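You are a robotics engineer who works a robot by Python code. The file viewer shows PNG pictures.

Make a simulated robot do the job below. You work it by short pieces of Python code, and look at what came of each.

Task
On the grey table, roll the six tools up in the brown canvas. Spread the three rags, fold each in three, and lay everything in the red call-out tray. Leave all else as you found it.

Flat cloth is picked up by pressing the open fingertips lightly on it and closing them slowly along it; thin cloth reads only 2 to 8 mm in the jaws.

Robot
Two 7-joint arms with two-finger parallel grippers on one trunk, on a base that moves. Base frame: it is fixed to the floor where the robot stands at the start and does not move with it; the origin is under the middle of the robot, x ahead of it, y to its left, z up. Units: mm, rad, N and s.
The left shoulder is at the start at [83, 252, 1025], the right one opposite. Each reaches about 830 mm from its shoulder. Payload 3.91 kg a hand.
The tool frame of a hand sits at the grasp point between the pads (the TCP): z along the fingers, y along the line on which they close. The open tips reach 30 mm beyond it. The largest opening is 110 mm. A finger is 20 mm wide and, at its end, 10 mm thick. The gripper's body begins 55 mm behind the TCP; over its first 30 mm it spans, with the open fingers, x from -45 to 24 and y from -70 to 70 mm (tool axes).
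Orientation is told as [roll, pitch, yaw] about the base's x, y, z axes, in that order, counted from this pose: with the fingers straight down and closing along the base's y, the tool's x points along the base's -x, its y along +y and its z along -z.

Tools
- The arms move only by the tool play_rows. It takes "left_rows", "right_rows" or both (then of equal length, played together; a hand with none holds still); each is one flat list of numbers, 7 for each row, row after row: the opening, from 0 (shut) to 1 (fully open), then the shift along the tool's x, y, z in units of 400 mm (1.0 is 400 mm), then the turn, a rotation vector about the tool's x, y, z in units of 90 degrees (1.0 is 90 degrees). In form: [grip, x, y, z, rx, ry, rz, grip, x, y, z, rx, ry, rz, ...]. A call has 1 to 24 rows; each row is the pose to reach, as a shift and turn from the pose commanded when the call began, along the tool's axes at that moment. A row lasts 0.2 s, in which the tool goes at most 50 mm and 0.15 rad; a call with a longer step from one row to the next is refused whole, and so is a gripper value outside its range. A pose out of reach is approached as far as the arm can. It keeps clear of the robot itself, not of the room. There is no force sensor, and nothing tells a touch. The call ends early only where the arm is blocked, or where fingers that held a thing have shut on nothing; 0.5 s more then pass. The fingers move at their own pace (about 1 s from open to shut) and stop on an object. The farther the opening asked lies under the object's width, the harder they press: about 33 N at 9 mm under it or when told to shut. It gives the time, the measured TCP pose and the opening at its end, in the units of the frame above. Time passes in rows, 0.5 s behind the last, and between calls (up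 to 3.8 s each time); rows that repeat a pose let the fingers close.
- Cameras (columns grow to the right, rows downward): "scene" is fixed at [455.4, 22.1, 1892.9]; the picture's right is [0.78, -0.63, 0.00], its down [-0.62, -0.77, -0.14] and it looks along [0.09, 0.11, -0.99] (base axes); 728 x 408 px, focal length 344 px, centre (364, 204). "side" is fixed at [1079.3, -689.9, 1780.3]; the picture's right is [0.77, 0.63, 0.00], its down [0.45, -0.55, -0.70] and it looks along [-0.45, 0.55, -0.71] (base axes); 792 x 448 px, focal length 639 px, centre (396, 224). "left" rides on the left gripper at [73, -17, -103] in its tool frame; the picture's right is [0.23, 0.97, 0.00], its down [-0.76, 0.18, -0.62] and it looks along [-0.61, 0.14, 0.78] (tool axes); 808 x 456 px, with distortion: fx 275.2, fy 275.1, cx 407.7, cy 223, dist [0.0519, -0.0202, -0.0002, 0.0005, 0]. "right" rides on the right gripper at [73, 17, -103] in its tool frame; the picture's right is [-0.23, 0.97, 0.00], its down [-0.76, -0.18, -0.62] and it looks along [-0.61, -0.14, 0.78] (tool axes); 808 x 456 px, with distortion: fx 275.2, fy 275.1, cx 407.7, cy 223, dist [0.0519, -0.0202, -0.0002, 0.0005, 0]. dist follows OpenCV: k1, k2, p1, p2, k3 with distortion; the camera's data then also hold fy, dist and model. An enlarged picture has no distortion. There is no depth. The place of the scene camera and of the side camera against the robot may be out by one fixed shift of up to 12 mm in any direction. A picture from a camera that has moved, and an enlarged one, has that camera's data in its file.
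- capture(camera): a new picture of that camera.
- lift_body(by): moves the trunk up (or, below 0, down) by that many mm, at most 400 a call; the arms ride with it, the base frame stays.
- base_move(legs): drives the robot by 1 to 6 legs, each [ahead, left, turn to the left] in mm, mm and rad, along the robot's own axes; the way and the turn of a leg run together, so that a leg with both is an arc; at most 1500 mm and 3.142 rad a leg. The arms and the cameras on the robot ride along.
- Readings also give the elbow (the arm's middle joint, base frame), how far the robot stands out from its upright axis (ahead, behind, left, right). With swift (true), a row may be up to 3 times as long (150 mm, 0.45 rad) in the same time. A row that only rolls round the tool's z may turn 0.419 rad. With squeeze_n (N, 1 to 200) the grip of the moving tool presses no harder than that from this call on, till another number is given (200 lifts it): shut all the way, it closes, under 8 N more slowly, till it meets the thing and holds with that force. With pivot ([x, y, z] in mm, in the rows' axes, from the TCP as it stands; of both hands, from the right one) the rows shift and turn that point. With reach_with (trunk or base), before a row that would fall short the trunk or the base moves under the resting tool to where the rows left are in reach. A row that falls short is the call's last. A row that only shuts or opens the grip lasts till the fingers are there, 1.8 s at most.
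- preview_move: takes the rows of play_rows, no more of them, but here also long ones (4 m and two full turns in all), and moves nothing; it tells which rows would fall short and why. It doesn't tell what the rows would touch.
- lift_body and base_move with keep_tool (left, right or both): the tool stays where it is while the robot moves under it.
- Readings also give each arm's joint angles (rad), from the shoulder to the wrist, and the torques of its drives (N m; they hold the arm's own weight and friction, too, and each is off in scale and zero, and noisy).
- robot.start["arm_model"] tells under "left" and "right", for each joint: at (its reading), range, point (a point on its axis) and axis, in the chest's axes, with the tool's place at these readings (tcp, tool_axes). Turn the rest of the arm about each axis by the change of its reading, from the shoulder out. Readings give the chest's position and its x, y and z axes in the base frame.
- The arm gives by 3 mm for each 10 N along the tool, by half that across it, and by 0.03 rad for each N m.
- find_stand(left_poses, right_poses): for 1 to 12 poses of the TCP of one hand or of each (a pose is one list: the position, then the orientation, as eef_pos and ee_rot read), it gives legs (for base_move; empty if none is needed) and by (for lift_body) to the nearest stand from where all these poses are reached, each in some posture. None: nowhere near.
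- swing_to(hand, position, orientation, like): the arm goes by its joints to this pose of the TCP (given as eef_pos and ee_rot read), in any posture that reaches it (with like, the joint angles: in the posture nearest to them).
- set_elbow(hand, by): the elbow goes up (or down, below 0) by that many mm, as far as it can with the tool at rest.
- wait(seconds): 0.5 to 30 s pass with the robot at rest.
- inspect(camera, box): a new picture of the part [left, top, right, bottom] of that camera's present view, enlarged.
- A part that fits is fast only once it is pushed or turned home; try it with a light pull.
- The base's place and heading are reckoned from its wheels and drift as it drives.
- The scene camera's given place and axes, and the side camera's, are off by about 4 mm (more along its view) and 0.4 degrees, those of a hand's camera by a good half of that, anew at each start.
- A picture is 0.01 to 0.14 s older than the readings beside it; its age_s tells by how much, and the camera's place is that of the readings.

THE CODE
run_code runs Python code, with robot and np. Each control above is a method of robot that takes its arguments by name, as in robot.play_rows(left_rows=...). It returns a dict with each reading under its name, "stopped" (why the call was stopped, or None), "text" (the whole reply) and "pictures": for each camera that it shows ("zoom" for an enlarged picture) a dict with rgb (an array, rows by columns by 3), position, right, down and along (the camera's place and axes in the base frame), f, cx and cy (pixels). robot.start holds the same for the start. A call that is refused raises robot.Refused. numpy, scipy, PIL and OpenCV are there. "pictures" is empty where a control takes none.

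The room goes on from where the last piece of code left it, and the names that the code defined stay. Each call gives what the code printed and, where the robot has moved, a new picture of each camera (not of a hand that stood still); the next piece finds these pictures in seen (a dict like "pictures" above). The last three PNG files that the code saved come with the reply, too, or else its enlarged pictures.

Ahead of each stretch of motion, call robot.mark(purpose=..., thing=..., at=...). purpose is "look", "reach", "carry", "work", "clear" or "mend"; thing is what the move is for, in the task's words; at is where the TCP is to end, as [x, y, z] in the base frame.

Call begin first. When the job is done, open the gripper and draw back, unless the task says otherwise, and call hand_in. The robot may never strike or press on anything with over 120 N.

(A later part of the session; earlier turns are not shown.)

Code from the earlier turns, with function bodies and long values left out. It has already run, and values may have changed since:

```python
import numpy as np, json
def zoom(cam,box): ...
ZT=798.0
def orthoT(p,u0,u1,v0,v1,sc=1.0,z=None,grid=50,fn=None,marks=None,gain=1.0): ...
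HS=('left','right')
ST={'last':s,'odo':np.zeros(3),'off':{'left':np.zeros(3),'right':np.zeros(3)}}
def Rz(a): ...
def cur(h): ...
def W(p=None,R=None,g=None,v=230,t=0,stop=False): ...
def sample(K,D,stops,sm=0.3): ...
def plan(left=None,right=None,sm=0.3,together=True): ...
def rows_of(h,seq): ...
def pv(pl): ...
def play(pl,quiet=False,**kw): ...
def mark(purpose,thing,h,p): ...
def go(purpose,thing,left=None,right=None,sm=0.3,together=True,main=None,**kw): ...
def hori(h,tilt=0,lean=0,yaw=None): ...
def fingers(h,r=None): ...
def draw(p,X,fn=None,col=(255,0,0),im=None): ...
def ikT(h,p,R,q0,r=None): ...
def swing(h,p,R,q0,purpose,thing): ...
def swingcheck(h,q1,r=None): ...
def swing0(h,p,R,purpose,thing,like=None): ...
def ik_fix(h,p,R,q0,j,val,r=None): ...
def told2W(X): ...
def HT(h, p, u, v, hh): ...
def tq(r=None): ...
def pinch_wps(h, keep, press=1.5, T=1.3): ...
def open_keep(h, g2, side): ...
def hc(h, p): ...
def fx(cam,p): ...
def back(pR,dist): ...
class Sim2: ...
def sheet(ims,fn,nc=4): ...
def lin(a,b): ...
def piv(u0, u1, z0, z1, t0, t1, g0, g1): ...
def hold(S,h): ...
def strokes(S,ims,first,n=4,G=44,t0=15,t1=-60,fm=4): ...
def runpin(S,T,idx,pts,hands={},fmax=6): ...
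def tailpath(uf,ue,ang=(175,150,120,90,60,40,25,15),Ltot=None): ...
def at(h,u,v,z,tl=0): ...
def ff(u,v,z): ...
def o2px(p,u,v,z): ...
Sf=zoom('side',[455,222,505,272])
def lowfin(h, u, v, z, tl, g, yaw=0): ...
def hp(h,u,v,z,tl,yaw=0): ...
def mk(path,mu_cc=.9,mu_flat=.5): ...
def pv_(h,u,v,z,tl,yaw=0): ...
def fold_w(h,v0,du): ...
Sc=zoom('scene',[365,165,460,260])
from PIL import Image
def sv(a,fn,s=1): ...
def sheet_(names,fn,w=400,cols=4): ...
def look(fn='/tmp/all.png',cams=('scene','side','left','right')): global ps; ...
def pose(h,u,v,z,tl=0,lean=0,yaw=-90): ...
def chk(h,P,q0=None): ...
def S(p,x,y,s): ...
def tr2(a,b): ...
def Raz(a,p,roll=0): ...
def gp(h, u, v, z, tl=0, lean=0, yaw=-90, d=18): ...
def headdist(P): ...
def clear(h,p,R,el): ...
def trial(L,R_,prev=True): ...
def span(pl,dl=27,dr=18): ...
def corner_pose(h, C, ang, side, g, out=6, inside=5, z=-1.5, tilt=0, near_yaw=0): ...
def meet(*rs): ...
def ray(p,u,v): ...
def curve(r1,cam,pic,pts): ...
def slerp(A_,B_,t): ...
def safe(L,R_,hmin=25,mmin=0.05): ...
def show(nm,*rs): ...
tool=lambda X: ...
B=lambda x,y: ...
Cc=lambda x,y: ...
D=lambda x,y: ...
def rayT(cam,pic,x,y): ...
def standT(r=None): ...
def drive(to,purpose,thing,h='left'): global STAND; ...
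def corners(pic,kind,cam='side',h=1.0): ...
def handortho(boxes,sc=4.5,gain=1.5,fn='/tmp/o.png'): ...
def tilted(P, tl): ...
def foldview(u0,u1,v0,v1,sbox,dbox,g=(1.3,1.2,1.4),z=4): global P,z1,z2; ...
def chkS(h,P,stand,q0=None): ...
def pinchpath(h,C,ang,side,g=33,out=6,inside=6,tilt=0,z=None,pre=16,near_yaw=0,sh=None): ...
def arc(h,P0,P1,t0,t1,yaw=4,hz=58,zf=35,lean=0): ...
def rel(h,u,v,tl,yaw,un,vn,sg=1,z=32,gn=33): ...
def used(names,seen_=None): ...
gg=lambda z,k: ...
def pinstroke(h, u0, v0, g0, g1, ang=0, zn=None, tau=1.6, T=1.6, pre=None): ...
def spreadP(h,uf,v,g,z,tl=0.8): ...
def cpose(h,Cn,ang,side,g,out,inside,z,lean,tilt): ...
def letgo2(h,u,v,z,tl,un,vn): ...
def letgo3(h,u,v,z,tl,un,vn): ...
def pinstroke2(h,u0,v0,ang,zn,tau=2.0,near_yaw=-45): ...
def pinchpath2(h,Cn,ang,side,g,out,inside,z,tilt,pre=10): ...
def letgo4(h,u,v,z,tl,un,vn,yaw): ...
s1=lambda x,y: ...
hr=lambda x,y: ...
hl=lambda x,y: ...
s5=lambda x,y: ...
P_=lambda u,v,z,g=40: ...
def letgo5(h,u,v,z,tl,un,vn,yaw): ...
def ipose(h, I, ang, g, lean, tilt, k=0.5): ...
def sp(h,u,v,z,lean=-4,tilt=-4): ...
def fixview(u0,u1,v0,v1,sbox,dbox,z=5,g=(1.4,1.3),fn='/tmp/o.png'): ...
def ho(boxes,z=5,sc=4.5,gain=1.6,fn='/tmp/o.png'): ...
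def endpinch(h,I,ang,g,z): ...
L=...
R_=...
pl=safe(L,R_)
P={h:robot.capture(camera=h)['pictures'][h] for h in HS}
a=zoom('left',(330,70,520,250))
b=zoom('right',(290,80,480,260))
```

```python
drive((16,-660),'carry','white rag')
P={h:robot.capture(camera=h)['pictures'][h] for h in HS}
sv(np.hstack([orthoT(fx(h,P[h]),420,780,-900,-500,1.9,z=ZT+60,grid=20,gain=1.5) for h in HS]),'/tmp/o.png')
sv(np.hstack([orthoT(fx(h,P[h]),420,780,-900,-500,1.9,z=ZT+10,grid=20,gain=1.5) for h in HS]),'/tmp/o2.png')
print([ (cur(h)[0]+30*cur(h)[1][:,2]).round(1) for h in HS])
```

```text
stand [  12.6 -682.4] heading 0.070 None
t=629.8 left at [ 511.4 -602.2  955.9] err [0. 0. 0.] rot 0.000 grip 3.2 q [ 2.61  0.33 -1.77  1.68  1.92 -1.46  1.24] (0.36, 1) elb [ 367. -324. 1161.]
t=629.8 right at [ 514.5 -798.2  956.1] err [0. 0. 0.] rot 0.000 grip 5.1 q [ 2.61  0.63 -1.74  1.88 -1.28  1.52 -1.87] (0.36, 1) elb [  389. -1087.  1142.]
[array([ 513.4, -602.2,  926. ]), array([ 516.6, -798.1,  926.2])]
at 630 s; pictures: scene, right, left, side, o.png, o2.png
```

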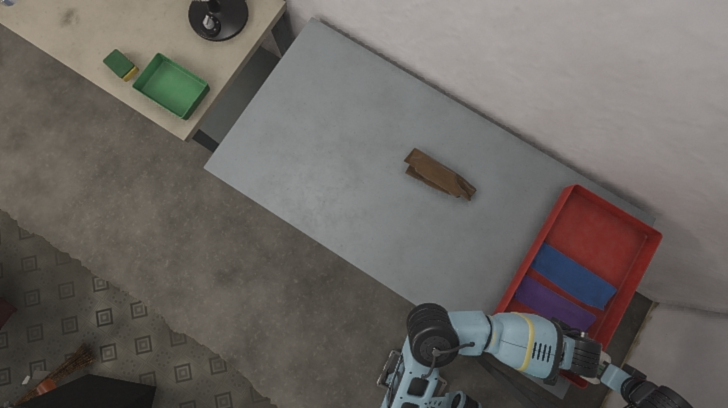

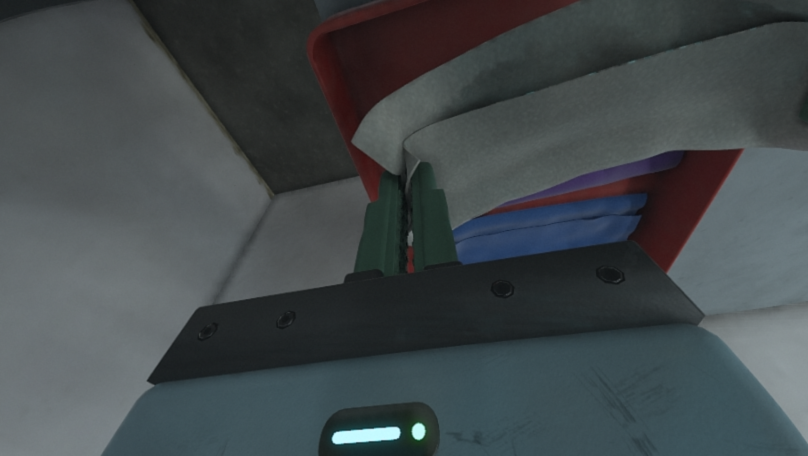

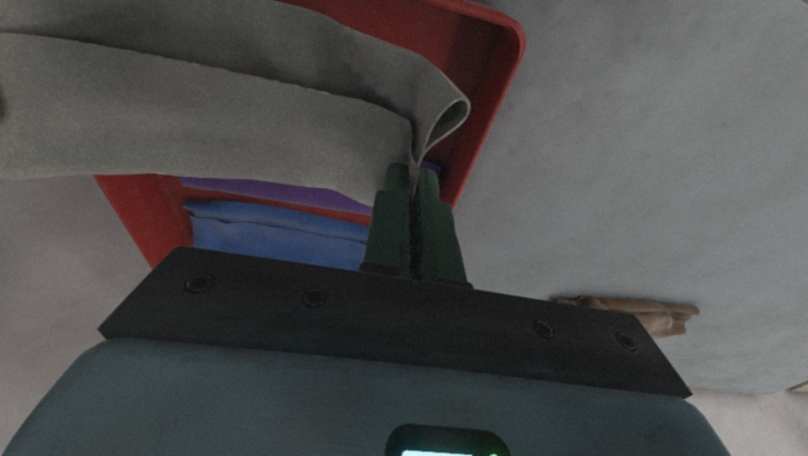

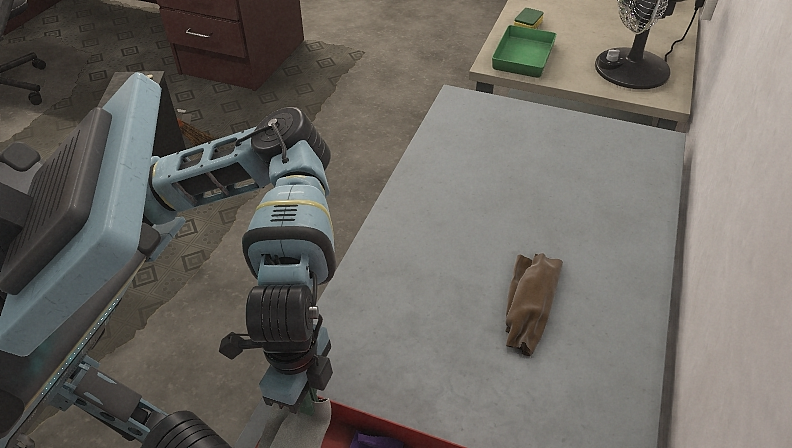

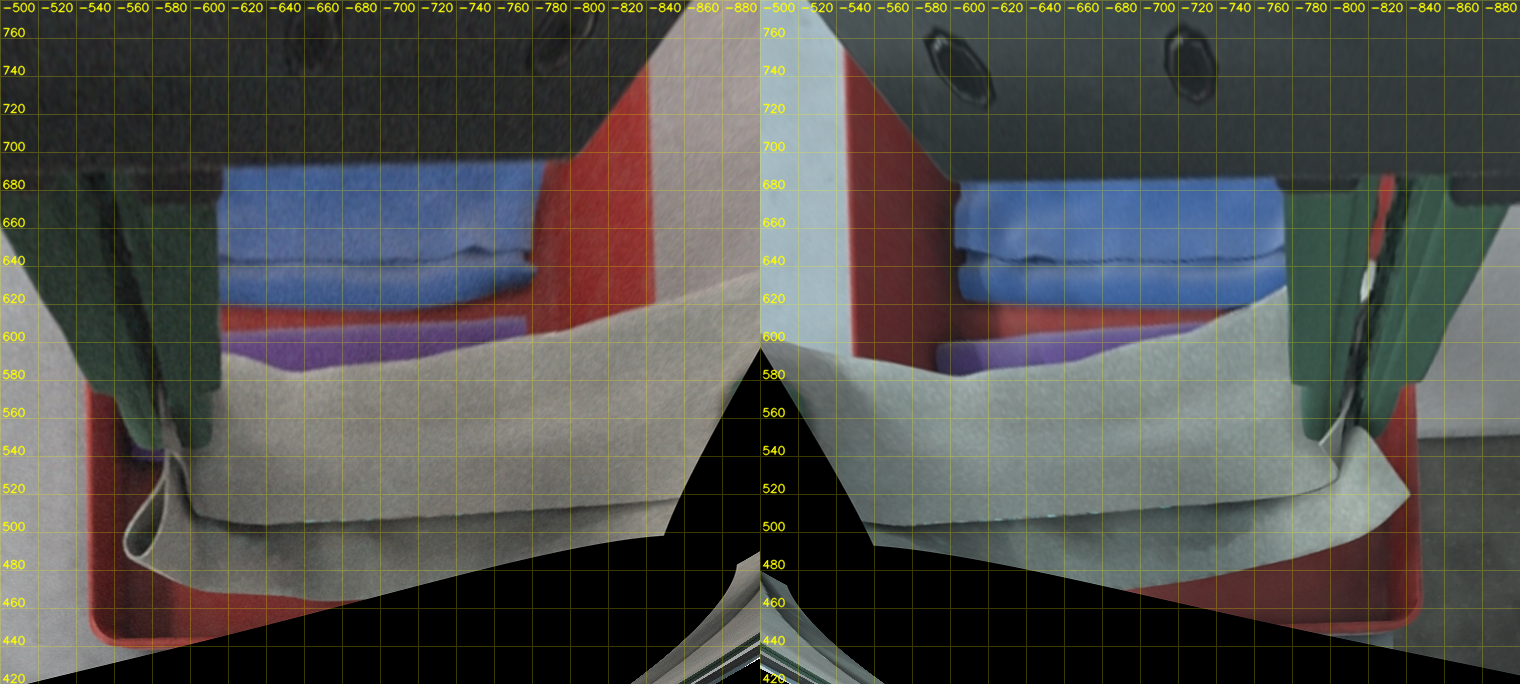

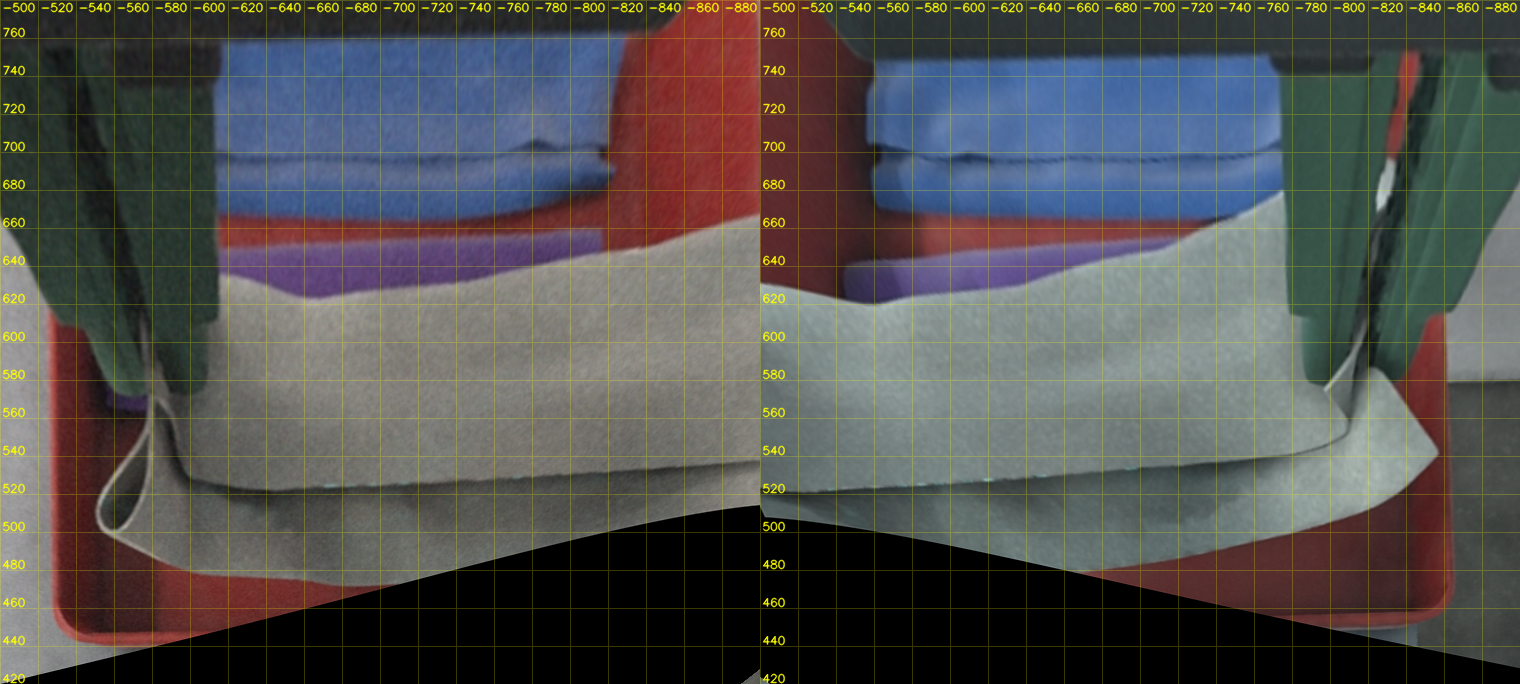

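```python
L=[W(*pose('left',515,-597,100,-4,0,0),v=110),W(*pose('left',515,-595,34,-4,0,0),v=110,stop=True)]
R_=[W(*pose('right',513,-796,100,-4,0,0),v=110),W(*pose('right',511,-798,34,-4,0,0),v=110,stop=True)]
pl=safe(L,R_); print(span(pl,27,27))
go('carry','white rag',L,R_)
P={h:robot.capture(camera=h)['pictures'][h] for h in HS}
sv(np.vstack([orthoT(fx(h,P[h]),430,600,-860,-535,3.0,z=ZT+14,grid=20,gain=1.7) for h in HS]),'/tmp/o.png')
```

```text
left margin (0.45, 6) head (138, 5) err 0
right margin (0.41, 6) head (114, 4) err 0
[197. 199. 200. 201. 203. 203.]
t=631.3 left at [ 512.6 -596.2  861.4] err [-0.3 -1.2 -0.5] rot 0.003 grip 3.2 q [ 2.48  0.34 -1.88  1.75  1.76 -1.31  1.28] (0.49, 1) elb [ 381. -319. 1118.]
t=631.3 right at [ 508.4 -798.6  861.8] err [-0.5 -0.6 -0.1] rot 0.007 grip 5.1 q [ 2.47  0.64 -1.84  1.98 -1.46  1.37 -1.78] (0.5, 1) elb [  402. -1091.  1100.]
at 631 s; pictures: scene, right, left, side, o.png
```

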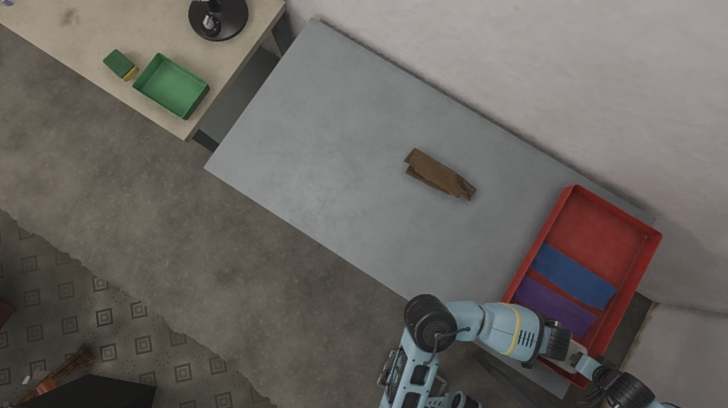

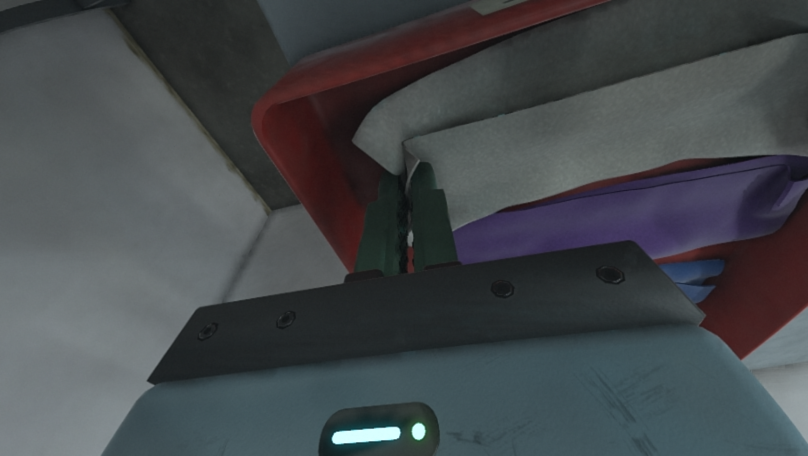

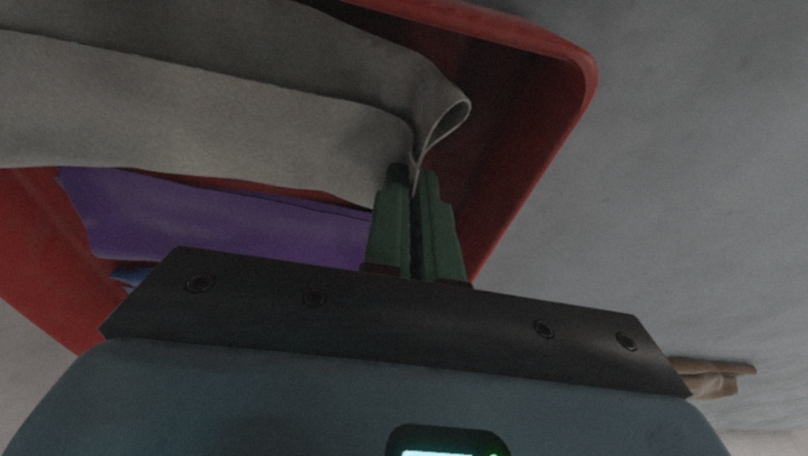

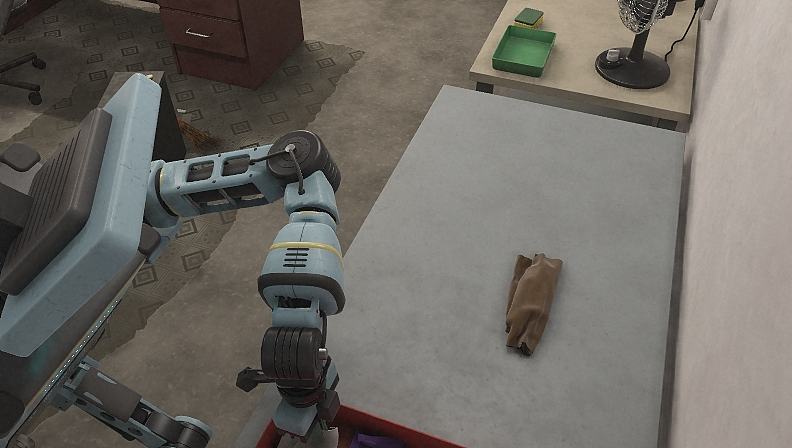

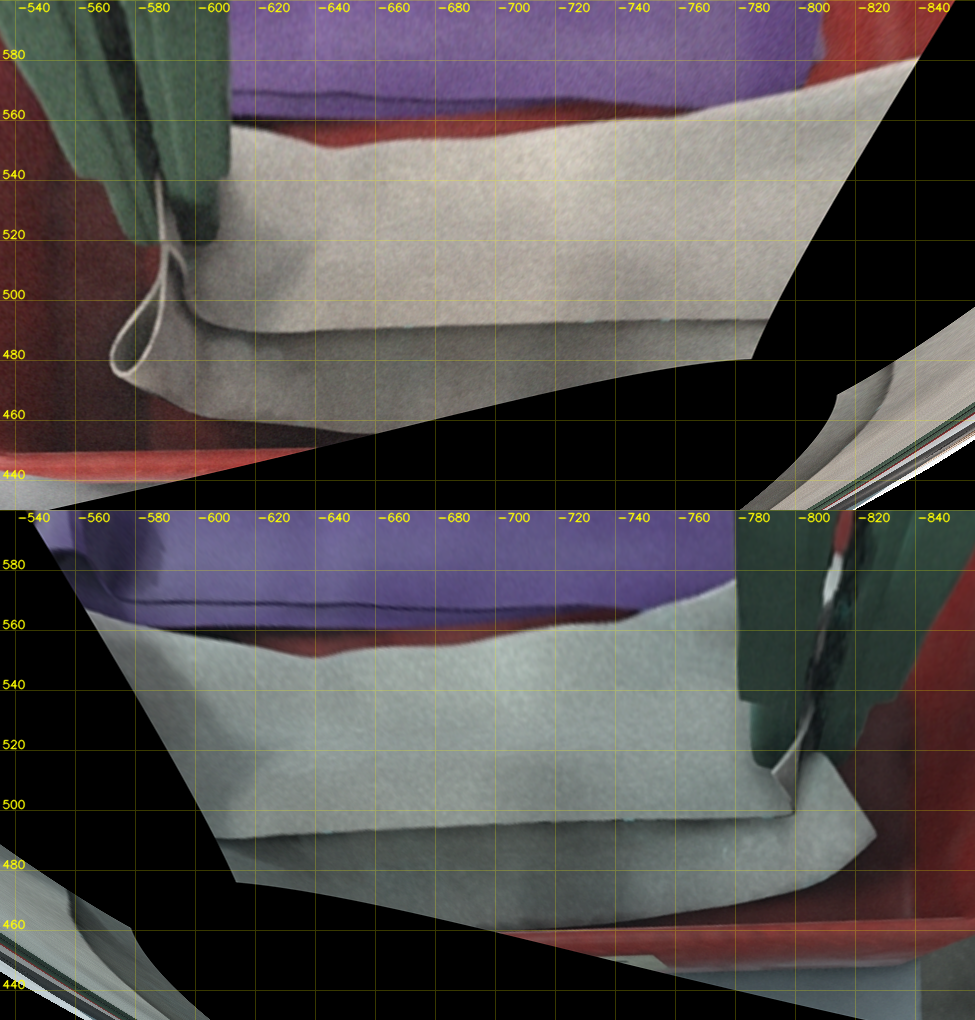

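```python
L=[W(*pose('left',515,-594,8,-4,0,0),v=55,stop=True)]
R_=[W(*pose('right',511,-798,7.5,-4,0,0),v=55,stop=True)]
safe(L,R_); go('carry','white rag',L,R_)
L=[W(*ipose('left',(515,-595.5,7.5),-90,20,-4,-4),20,t=0.6,stop=True),W(*ipose('left',(515,-593,20),-90,20,-4,-4),20,v=45),W(*ipose('left',(515,-595,42),-90,20,-4,-4),20,v=80,stop=True)]
R_=[W(*ipose('right',(511,-795.5,7),90,22,-4,-4),22,t=0.6,stop=True),W(*ipose('right',(511,-798,20),90,22,-4,-4),22,v=45),W(*ipose('right',(511,-796,42),90,22,-4,-4),22,v=80,stop=True)]
safe(L,R_); go('clear','white rag',L,R_)
P={h:robot.capture(camera=h)['pictures'][h] for h in HS}
sv(np.vstack([orthoT(fx(h,P[h]),430,600,-860,-535,3.0,z=ZT+10,grid=20,gain=1.7) for h in HS]),'/tmp/o.png')
a=zoom('left',(300,50,560,250)); b=zoom('right',(260,50,520,250))
sv(np.hstack([np.clip(a['rgb']*2.0,0,255),np.clip(b['rgb']*1.7,0,255)]),'/tmp/h.png',1.0)
```

```text
left margin (0.55, 6) head (203, 5) err 0
right margin (0.53, 6) head (160, 5) err 0
t=632.5 left at [ 513.  -594.6  837.1] err [ 0.1 -0.6  1.2] rot 0.003 grip 3.2 q [ 2.44  0.34 -1.9   1.75  1.71 -1.28  1.3 ] (0.53, 1) elb [ 385. -319. 1104.]
t=632.5 right at [ 509.2 -798.3  835.8] err [ 0.2 -0.3  0.4] rot 0.004 grip 5.1 q [ 2.42  0.63 -1.87  1.97 -1.51  1.34 -1.76] (0.54, 4) elb [  406. -1087.  1087.]
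left margin (0.48, 6) head (195, 5) err 0
right margin (0.46, 6) head (153, 5) err 0
t=634.9 left at [ 512.7 -587.6  870.5] err [-0.2 -0.5 -0.1] rot 0.003 grip 20.3 q [ 2.51  0.32 -1.89  1.74  1.77 -1.36  1.28] (0.46, 1) elb [ 380. -325. 1128.]
t=634.9 right at [ 509.4 -805.4  870.9] err [ 0.5 -0.5  0.3] rot 0.005 grip 22.0 q [ 2.5   0.61 -1.86  1.96 -1.44  1.44 -1.78] (0.47, 1) elb [  402. -1082.  1111.]
at 635 s; pictures: scene, right, left, side, o.png, h.png
```

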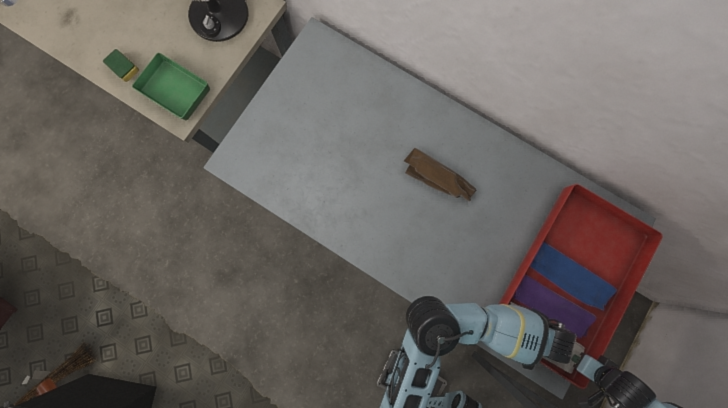

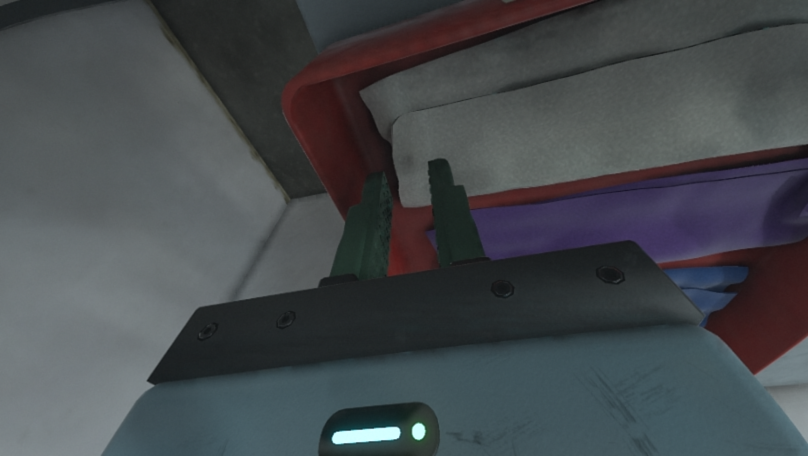

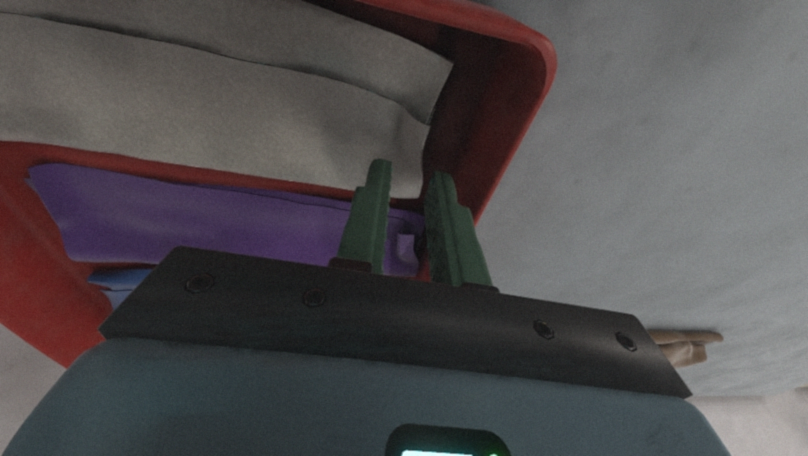

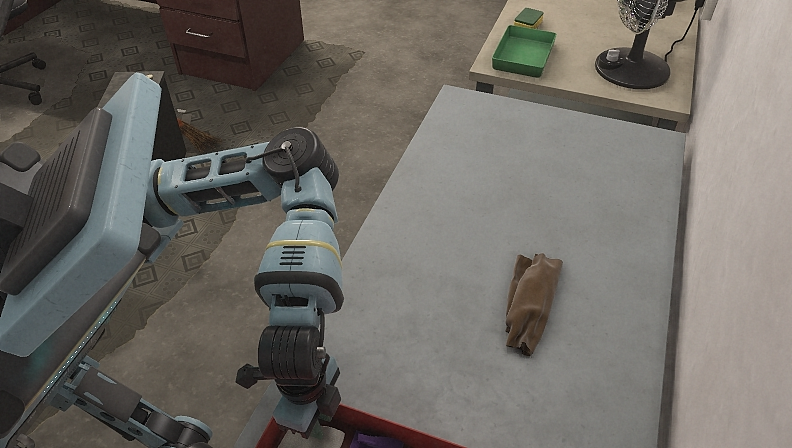

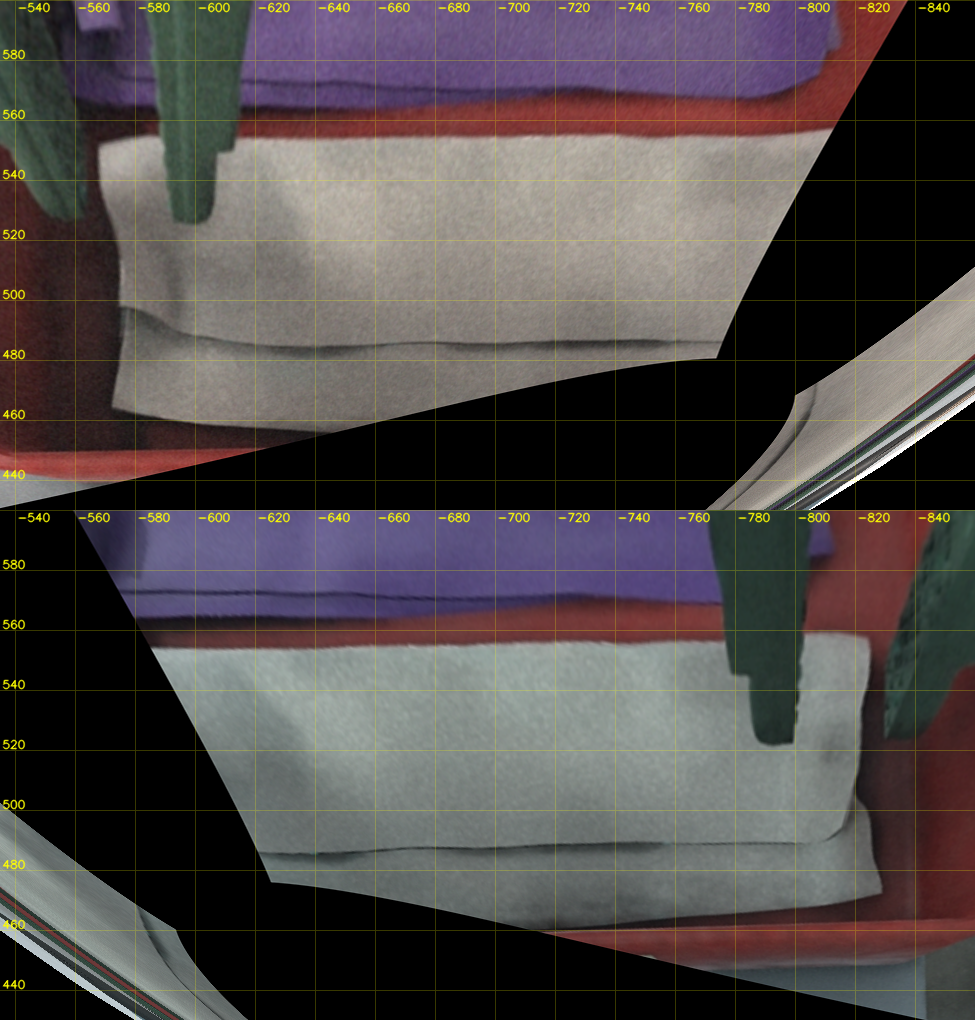

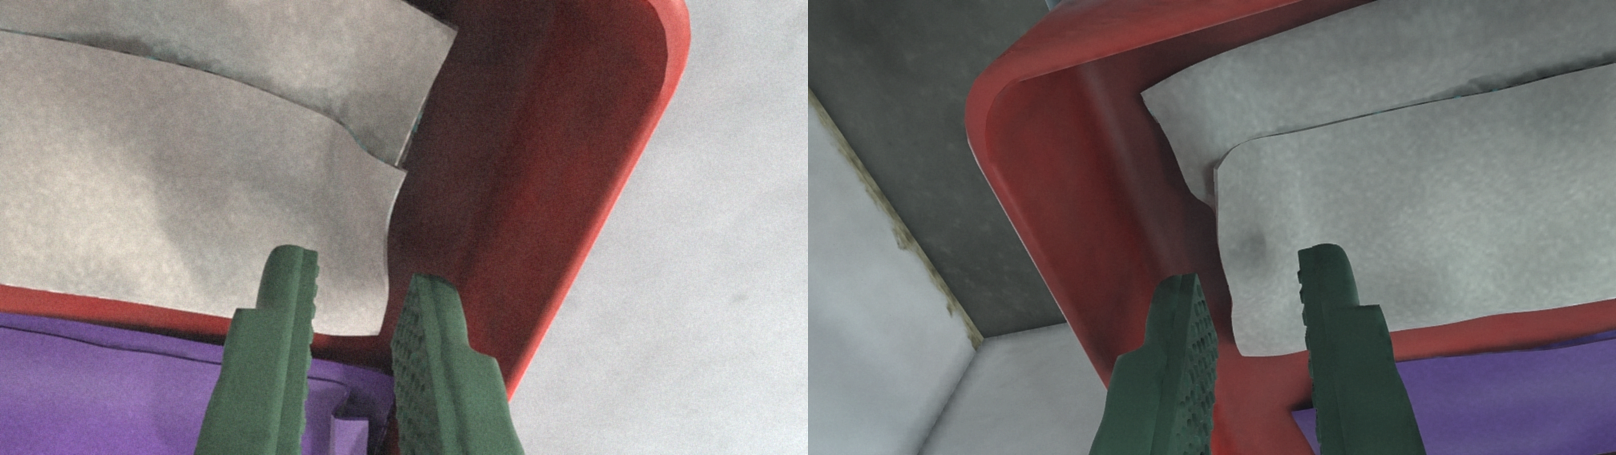

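```python
import linecache
ks=list(linecache.cache.keys()); pk=[k for k in ks if not k.startswith('/')]
print(len(pk),pk[:3],pk[-3:])
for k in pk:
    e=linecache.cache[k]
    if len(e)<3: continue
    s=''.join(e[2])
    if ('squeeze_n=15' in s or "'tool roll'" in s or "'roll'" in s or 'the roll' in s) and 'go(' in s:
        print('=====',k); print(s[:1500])
```

```text
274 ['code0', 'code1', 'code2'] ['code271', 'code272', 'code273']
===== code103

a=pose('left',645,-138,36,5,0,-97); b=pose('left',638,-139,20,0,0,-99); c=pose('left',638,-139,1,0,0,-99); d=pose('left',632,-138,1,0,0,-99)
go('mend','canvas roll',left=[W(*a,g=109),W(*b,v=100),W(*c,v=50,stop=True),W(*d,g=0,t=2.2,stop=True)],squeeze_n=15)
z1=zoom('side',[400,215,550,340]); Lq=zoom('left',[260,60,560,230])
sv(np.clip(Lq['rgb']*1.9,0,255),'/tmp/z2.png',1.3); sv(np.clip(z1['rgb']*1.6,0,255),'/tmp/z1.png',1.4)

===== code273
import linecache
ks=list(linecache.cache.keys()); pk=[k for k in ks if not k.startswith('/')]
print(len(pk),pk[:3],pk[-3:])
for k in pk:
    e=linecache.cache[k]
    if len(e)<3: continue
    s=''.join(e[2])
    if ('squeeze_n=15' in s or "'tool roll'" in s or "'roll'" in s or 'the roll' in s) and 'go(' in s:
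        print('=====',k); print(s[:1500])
at 635 s; pictures: none, as the robot has not moved
```

```python
b=zoom('side',(485,240,585,365)); sv(np.clip(b['rgb']*1.7,0,255),'/tmp/z1.png',1.9)
a=zoom('scene',(392,138,488,210)); sv(np.clip(a['rgb']*1.8,0,255),'/tmp/z2.png',1.6)
```

```text
at 635 s; pictures: z1.png, z2.png
```

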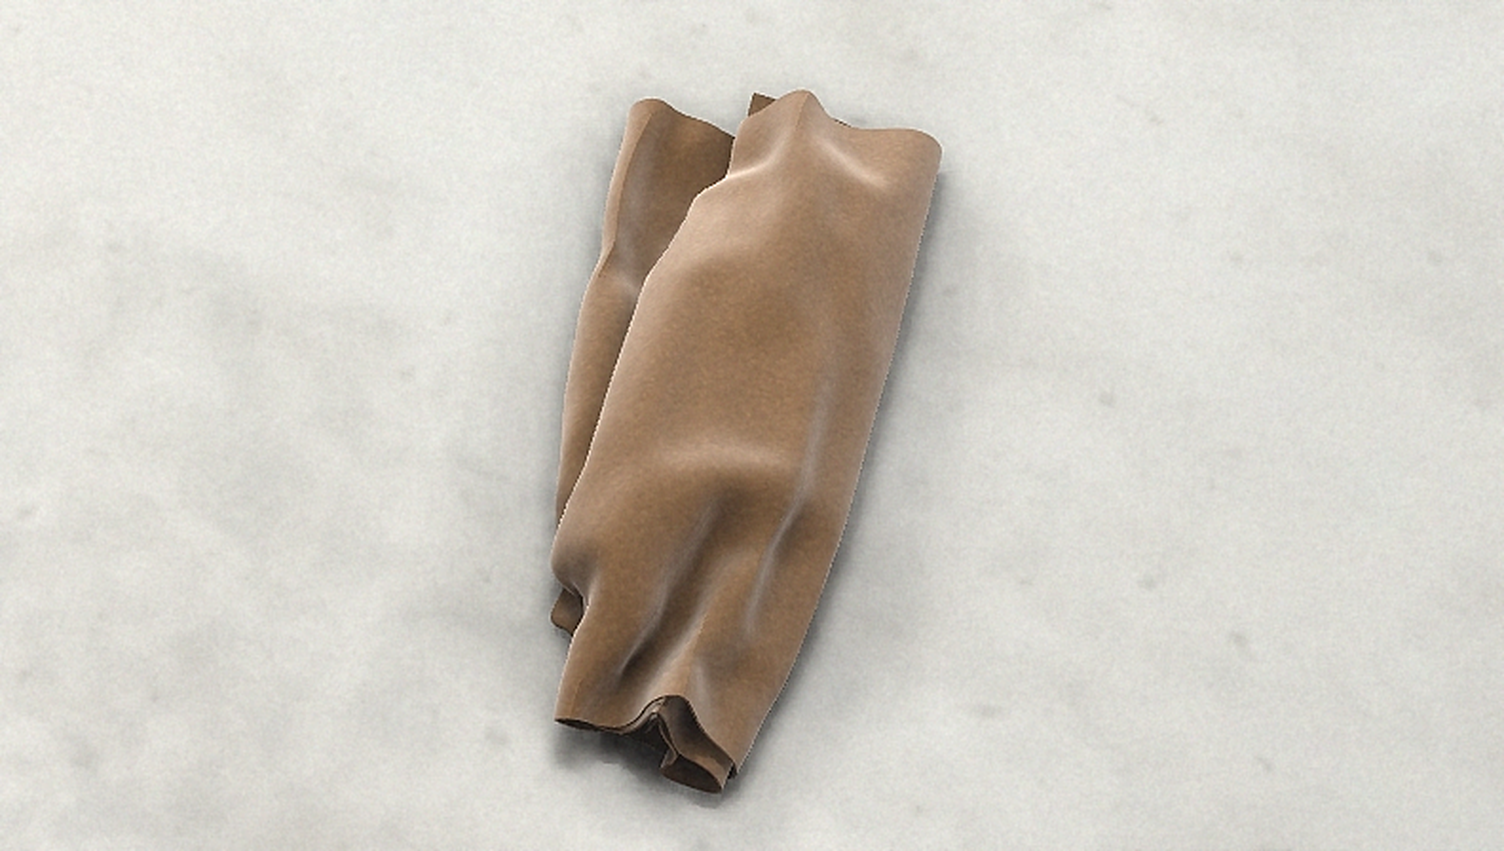

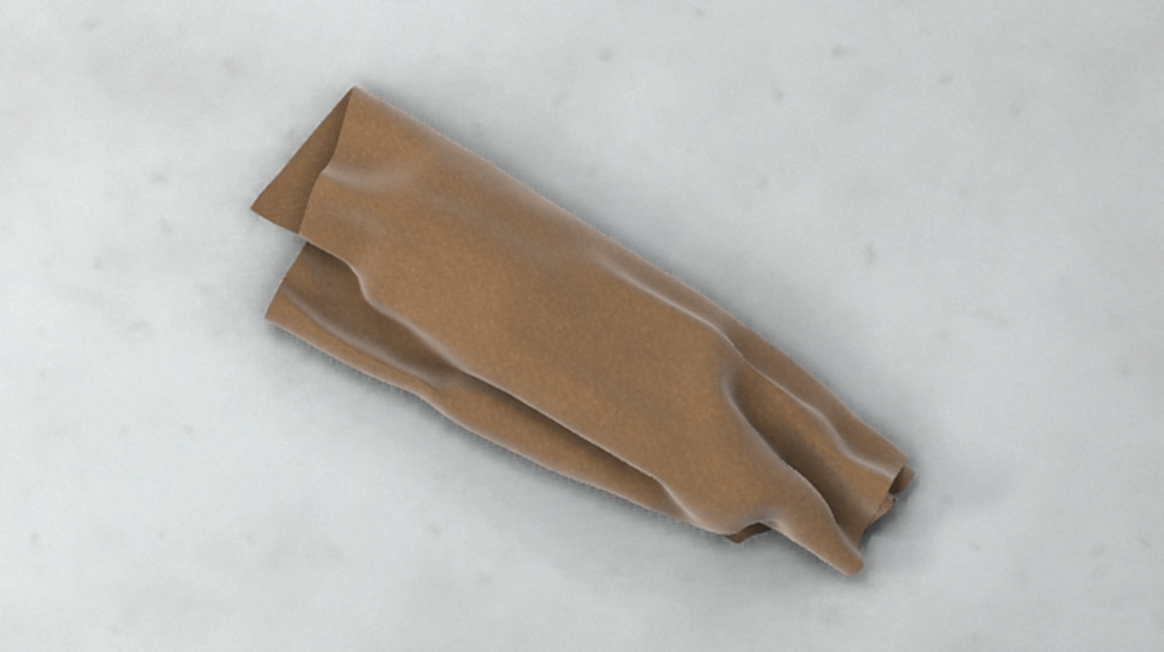

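```python
sv(np.array(Image.open('/tmp/old.png')),'/tmp/z3.png')
o1=orthoT(fx('scene',Sc),440,820,-360,-30,2.2,z=ZT+8,grid=20,gain=1.7)
o2=orthoT(fx('side',Sf),440,820,-360,-30,2.2,z=ZT+8,grid=20,gain=1.7)
sv(np.hstack([o1,o2]),'/tmp/o.png')
```

```text
at 635 s; pictures: z3.png, o.png
```

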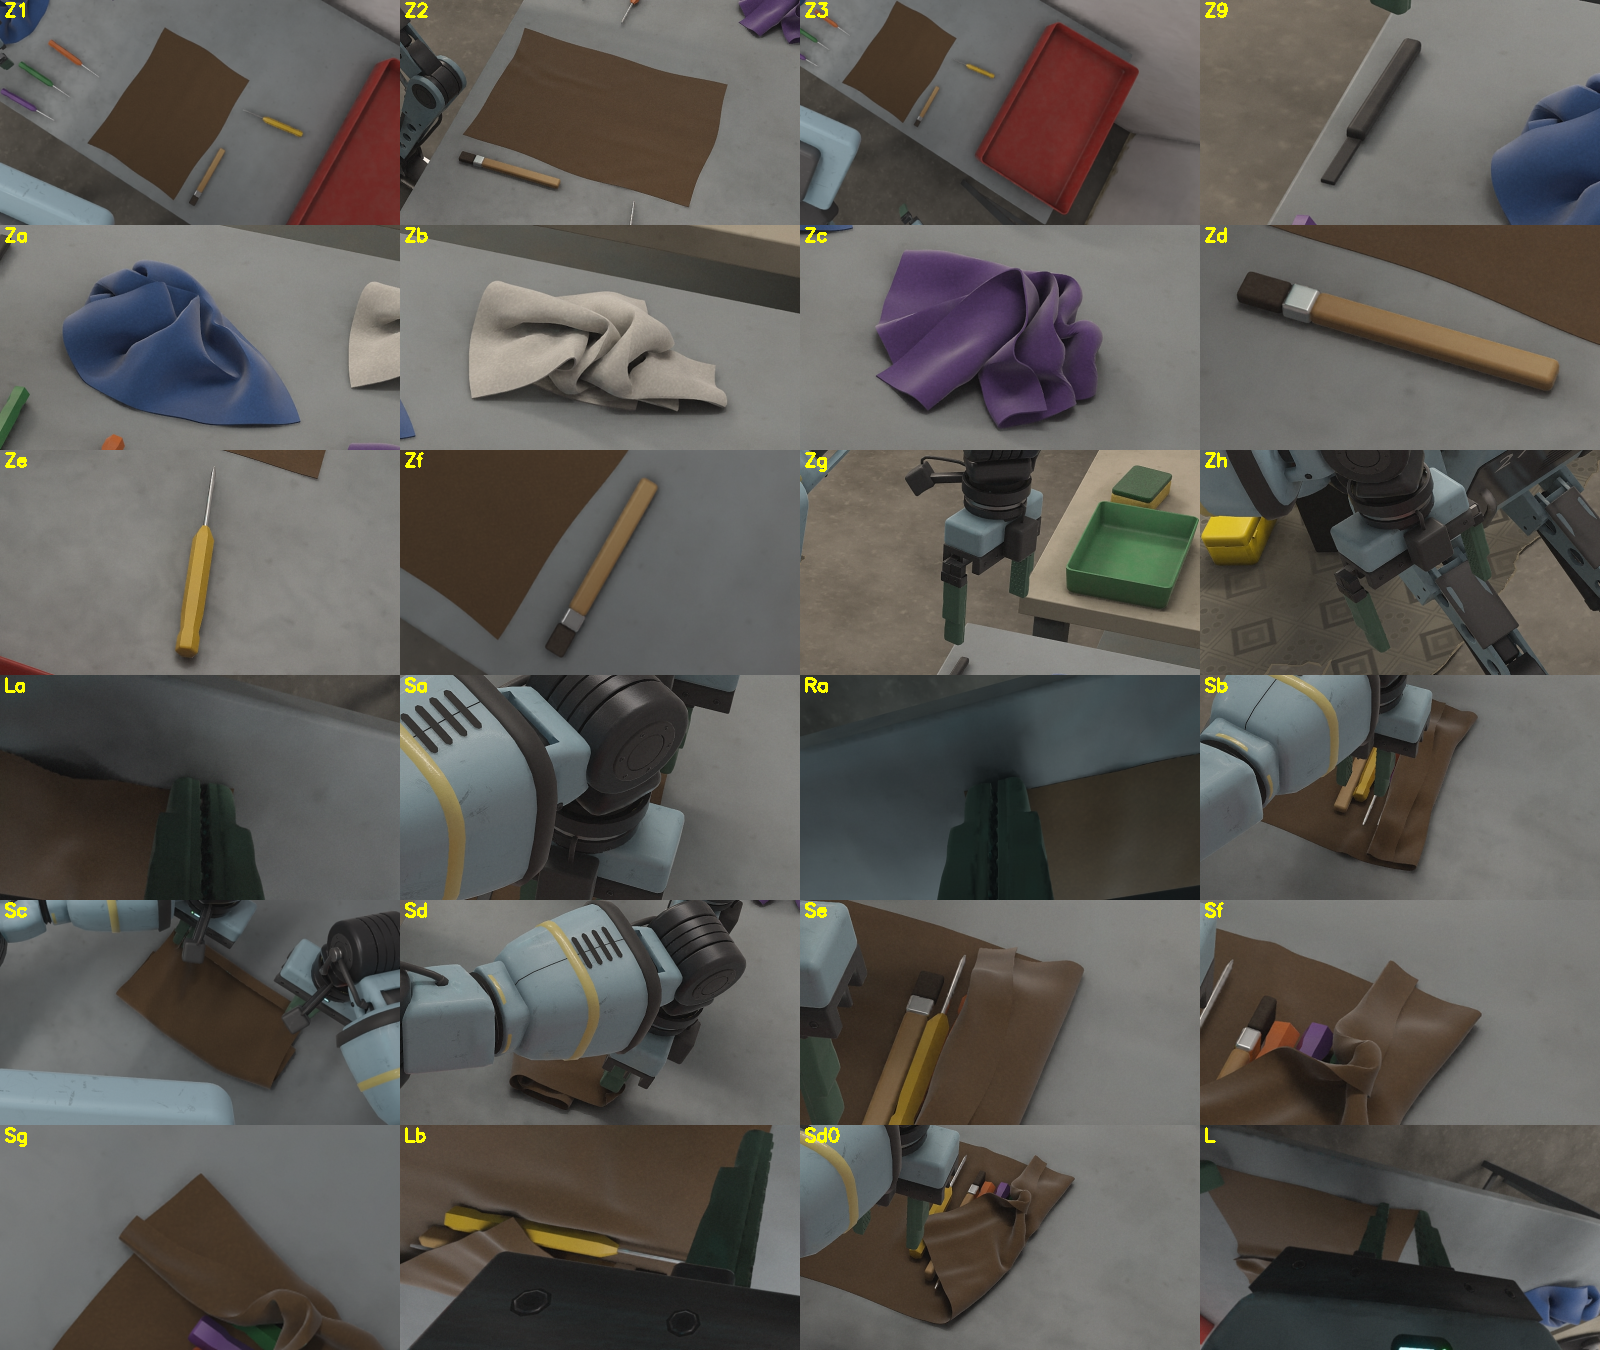

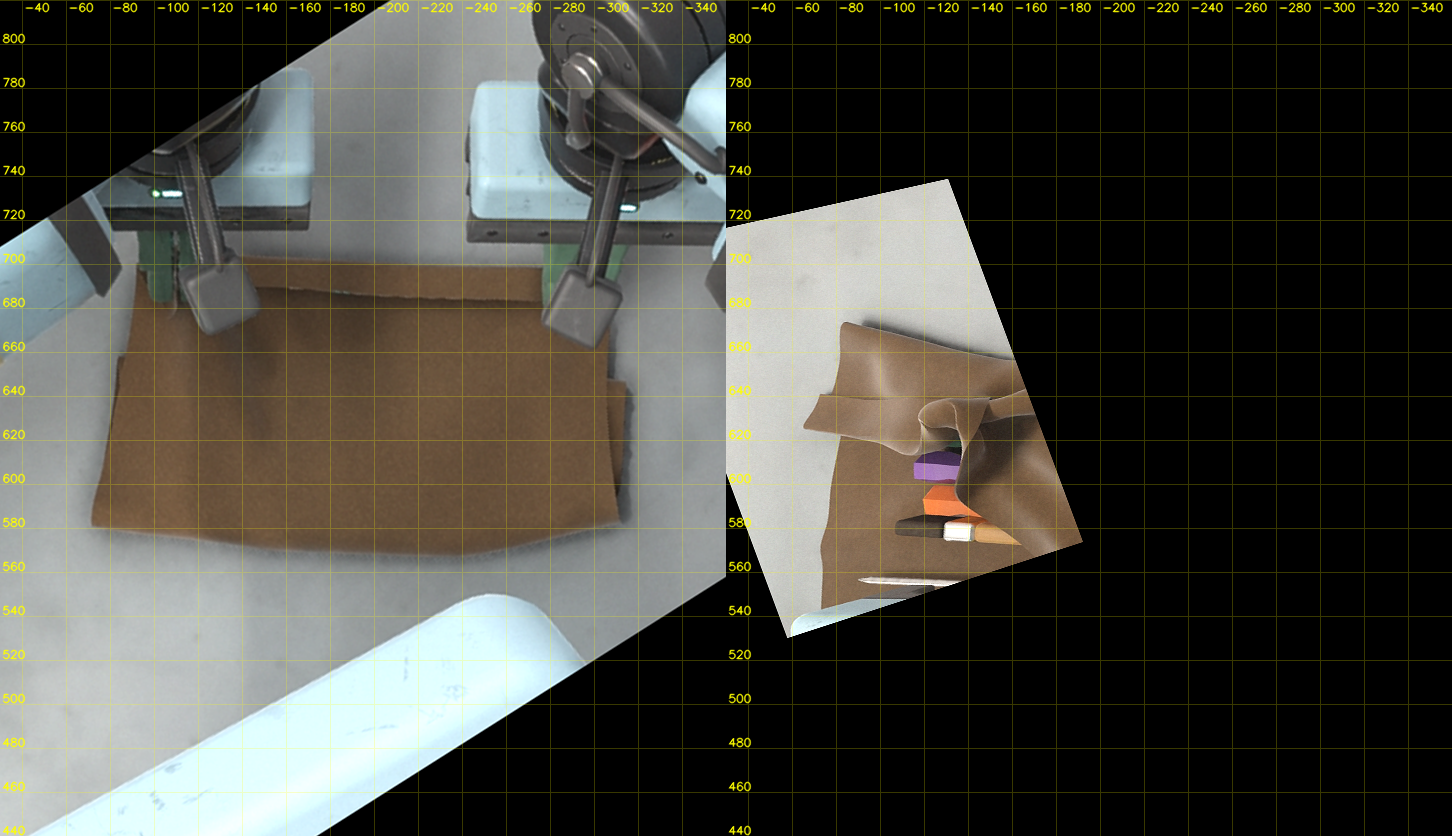

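```python
q0=np.array(ST['last']['right_joint angles']); q0[6]+=1.57
for st in [(140,-250),(155,-250),(150,-230),(150,-280)]:
    print(st)
    for a in [(763,-183,1,0,0,-90),(763,-183,130,0,0,-90),(820,-690,130,-6,0,-90),(865,-690,8,-8,0,-90),(880,-690,8,-10,0,-90)]:
        print('  ',a,chkS('right',pose('right',*a),st,q0)[1])
print(standT())
print(chk('left',pose('left',470,-330,170,-4,0,0))[1]); print(chk('right',pose('right',590,-700,120,0,0,-90),q0)[1])
```

```text
(140, -250)
   (763, -183, 1, 0, 0, -90) q [ 2.23 -0.09 -1.74  0.83 -1.4   1.48 -0.6 ] m (0.31, 2) err 0 0.00 elb [ 439. -853. 1041.] wr [ 636. -615. 1019.]
   (763, -183, 130, 0, 0, -90) q [ 2.44 -0.14 -1.71  0.7  -1.26  1.67 -0.67] m (0.26, 2) err 0 0.00 elb [ 424. -837. 1110.] wr [ 636. -615. 1148.]
   (820, -690, 130, -6, 0, -90) q [ 2.47  0.83 -1.74  0.94 -1.46  1.63 -1.4 ] m (0.38, 6) err 0 0.00 elb [  367. -1144.  1093.] wr [  670. -1122.  1147.]
   (865, -690, 8, -8, 0, -90) q [ 2.23  0.72 -1.75  0.72 -1.44  1.38 -1.51] m (0.63, 6) err 0 0.00 elb [  399. -1111.  1037.] wr [  707. -1122.  1024.]
   (880, -690, 8, -10, 0, -90) q [ 2.22  0.67 -1.74  0.62 -1.44  1.35 -1.55] m (0.59, 4) err 0 0.00 elb [  407. -1098.  1034.] wr [  714. -1122.  1023.]
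(155, -250)
   (763, -183, 1, 0, 0, -90) q [ 2.24 -0.05 -1.75  0.95 -1.4   1.47 -0.52] m (0.35, 2) err 0 0.00 elb [ 442. -866. 1045.] wr [ 621. -615. 1019.]
   (763, -183, 130, 0, 0, -90) q [ 2.46 -0.09 -1.71  0.83 -1.25  1.65 -0.59] m (0.31, 2) err 0 0.00 elb [ 427. -854. 1115.] wr [ 621. -615. 1148.]
   (820, -690, 130, -6, 0, -90) q [ 2.48  0.9  -1.73  1.05 -1.47  1.64 -1.35] m (0.37, 6) err 0 0.00 elb [  353. -1160.  1091.] wr [  655. -1122.  1147.]
   (865, -690, 8, -8, 0, -90) q [ 2.24  0.79 -1.75  0.87 -1.47  1.37 -1.44] m (0.64, 6) err 0 0.00 elb [  384. -1133.  1039.] wr [  692. -1122.  1024.]
   (880, -690, 8, -10, 0, -90) q [ 2.23  0.76 -1.74  0.8  -1.47  1.34 -1.47] m (0.67, 6) err 0 0.00 elb [  391. -1123.  1037.] wr [  699. -1122.  1023.]
(150, -230)
   (763, -183, 1, 0, 0, -90) q [ 2.25  0.01 -1.75  1.   -1.4   1.46 -0.53] m (0.41, 2) err 0 0.00 elb [ 445. -884. 1047.] wr [ 626. -635. 1019.]
   (763, -183, 130, 0, 0, -90) q [ 2.46 -0.03 -1.72  0.89 -1.25  1.64 -0.59] m (0.37, 6) err 0 0.00 elb [ 431. -873. 1117.] wr [ 626. -635. 1148.]
   (820, -690, 130, -6, 0, -90) q [ 2.48  0.88 -1.74  0.96 -1.47  1.64 -1.43] m (0.37, 6) err 0 0.00 elb [  356. -1156.  1091.] wr [  660. -1142.  1147.]
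   (865, -690, 8, -8, 0, -90) q [ 2.24  0.77 -1.75  0.75 -1.45  1.38 -1.53] m (0.63, 6) err 0 0.00 elb [  389. -1126.  1037.] wr [  697. -1142.  1024.]
   (880, -690, 8, -10, 0, -90) q [ 2.22  0.72 -1.74  0.67 -1.44  1.35 -1.57] m (0.63, 4) err 0 0.00 elb [  397. -1114.  1034.] wr [  704. -1142.  1023.]
(150, -280)
   (763, -183, 1, 0, 0, -90) q [ 2.22 -0.18 -1.73  0.75 -1.41  1.5  -0.59] m (0.22, 2) err 0 0.00 elb [ 431. -824. 1037.] wr [ 626. -585. 1019.]
   (763, -183, 130, 0, 0, -90) q [ 2.44 -0.24 -1.7   0.59 -1.27  1.68 -0.67] m (0.16, 2) err 0 0.00 elb [ 413. -805. 1105.] wr [ 626. -585. 1148.]
   (820, -690, 130, -6, 0, -90) q [ 2.48  0.86 -1.73  1.08 -1.46  1.63 -1.28] m (0.38, 6) err 0 0.00 elb [  361. -1150.  1093.] wr [  660. -1092.  1147.]
   (865, -690, 8, -8, 0, -90) q [ 2.25  0.76 -1.75  0.9  -1.48  1.37 -1.37] m (0.64, 6) err 0 0.00 elb [  390. -1124.  1040.] wr [  697. -1092.  1024.]
   (880, -690, 8, -10, 0, -90) q [ 2.23  0.73 -1.74  0.83 -1.48  1.34 -1.4 ] m (0.67, 6) err 0 0.00 elb [  397. -1114.  1038.] wr [  704. -1092.  1023.]
(array([  12.66, -682.54]), np.float64(0.07010046715071622))
q [ 2.58  1.07 -1.59  1.9   1.82 -1.77  0.8 ] m (0.23, 6) err 0 0.00 elb [ 230. -137. 1103.] wr [ 455. -330. 1187.]
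q [ 2.48  0.25 -1.7   1.33 -1.26  1.59 -0.44] m (0.42, 6) err 0 0.00 elb [ 434. -966. 1123.] wr [ 590. -700. 1138.]
at 635 s; pictures: none, as the robot has not moved
```

```python
L=[W(*pose('left',515,-592,92,-4,0,0),20,v=150),W(*pose('left',515,-500,130,-4,0,0),20,v=220),W(*pose('left',515,-400,140,-4,4,0),20,v=220,stop=True)]
R_=[W(*pose('right',512,-802,92,-4,0,-4),22,v=150),W(*pose('right',562,-735,112,-2,0,-47),70,v=220),W(*pose('right',612,-650,112,0,0,-90),109,v=220,stop=True)]
pl=safe(L,R_)
print(span(pl,-100,-100))
go('reach','canvas roll',L,R_,main='right')
drive((152,-243),'reach','canvas roll',h='right')
P=robot.capture(camera='right')['pictures']['right']
sv(orthoT(fx('right',P),670,870,-360,-30,3.5,z=ZT+15,grid=20,gain=1.8),'/tmp/o.png')
```

```text
left margin (0.35, 6) head (161, 5) err 0
right margin (0.4, 6) head (123, 7) err 0
[205. 208. 213. 217. 223. 229. 235. 242. 249. 256. 263. 271. 278. 281.]
t=638.2 left at [ 513.2 -398.1  967.4] err [ 0.3 -0.2 -0.5] rot 0.002 grip 20.3 q [ 2.64  0.87 -1.81  1.81  1.88 -1.53  0.84] (0.33, 1) elb [ 275. -175. 1130.]
t=638.2 right at [ 612.  -650.6  940.1] err [-0.  -0.6  0.1] rot 0.005 grip 109.2 q [ 2.52  0.04 -1.86  1.06 -1.13  1.52 -0.55] (0.45, 1) elb [ 430. -899. 1133.]
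stand [ 150.5 -239.3] heading 0.071 None
t=642.5 left at [652.4  44.3 968. ] err [0. 0. 0.] rot 0.000 grip 20.3 q [ 2.64  0.87 -1.81  1.81  1.88 -1.53  0.84] (0.33, 1) elb [ 414.  267. 1130.]
t=642.5 right at [ 752.6 -207.6  940.2] err [0. 0. 0.] rot 0.000 grip 109.2 q [ 2.52  0.05 -1.86  1.07 -1.13  1.52 -0.55] (0.45, 1) elb [ 572. -457. 1133.]
at 643 s; pictures: scene, right, left, side, o.png
```

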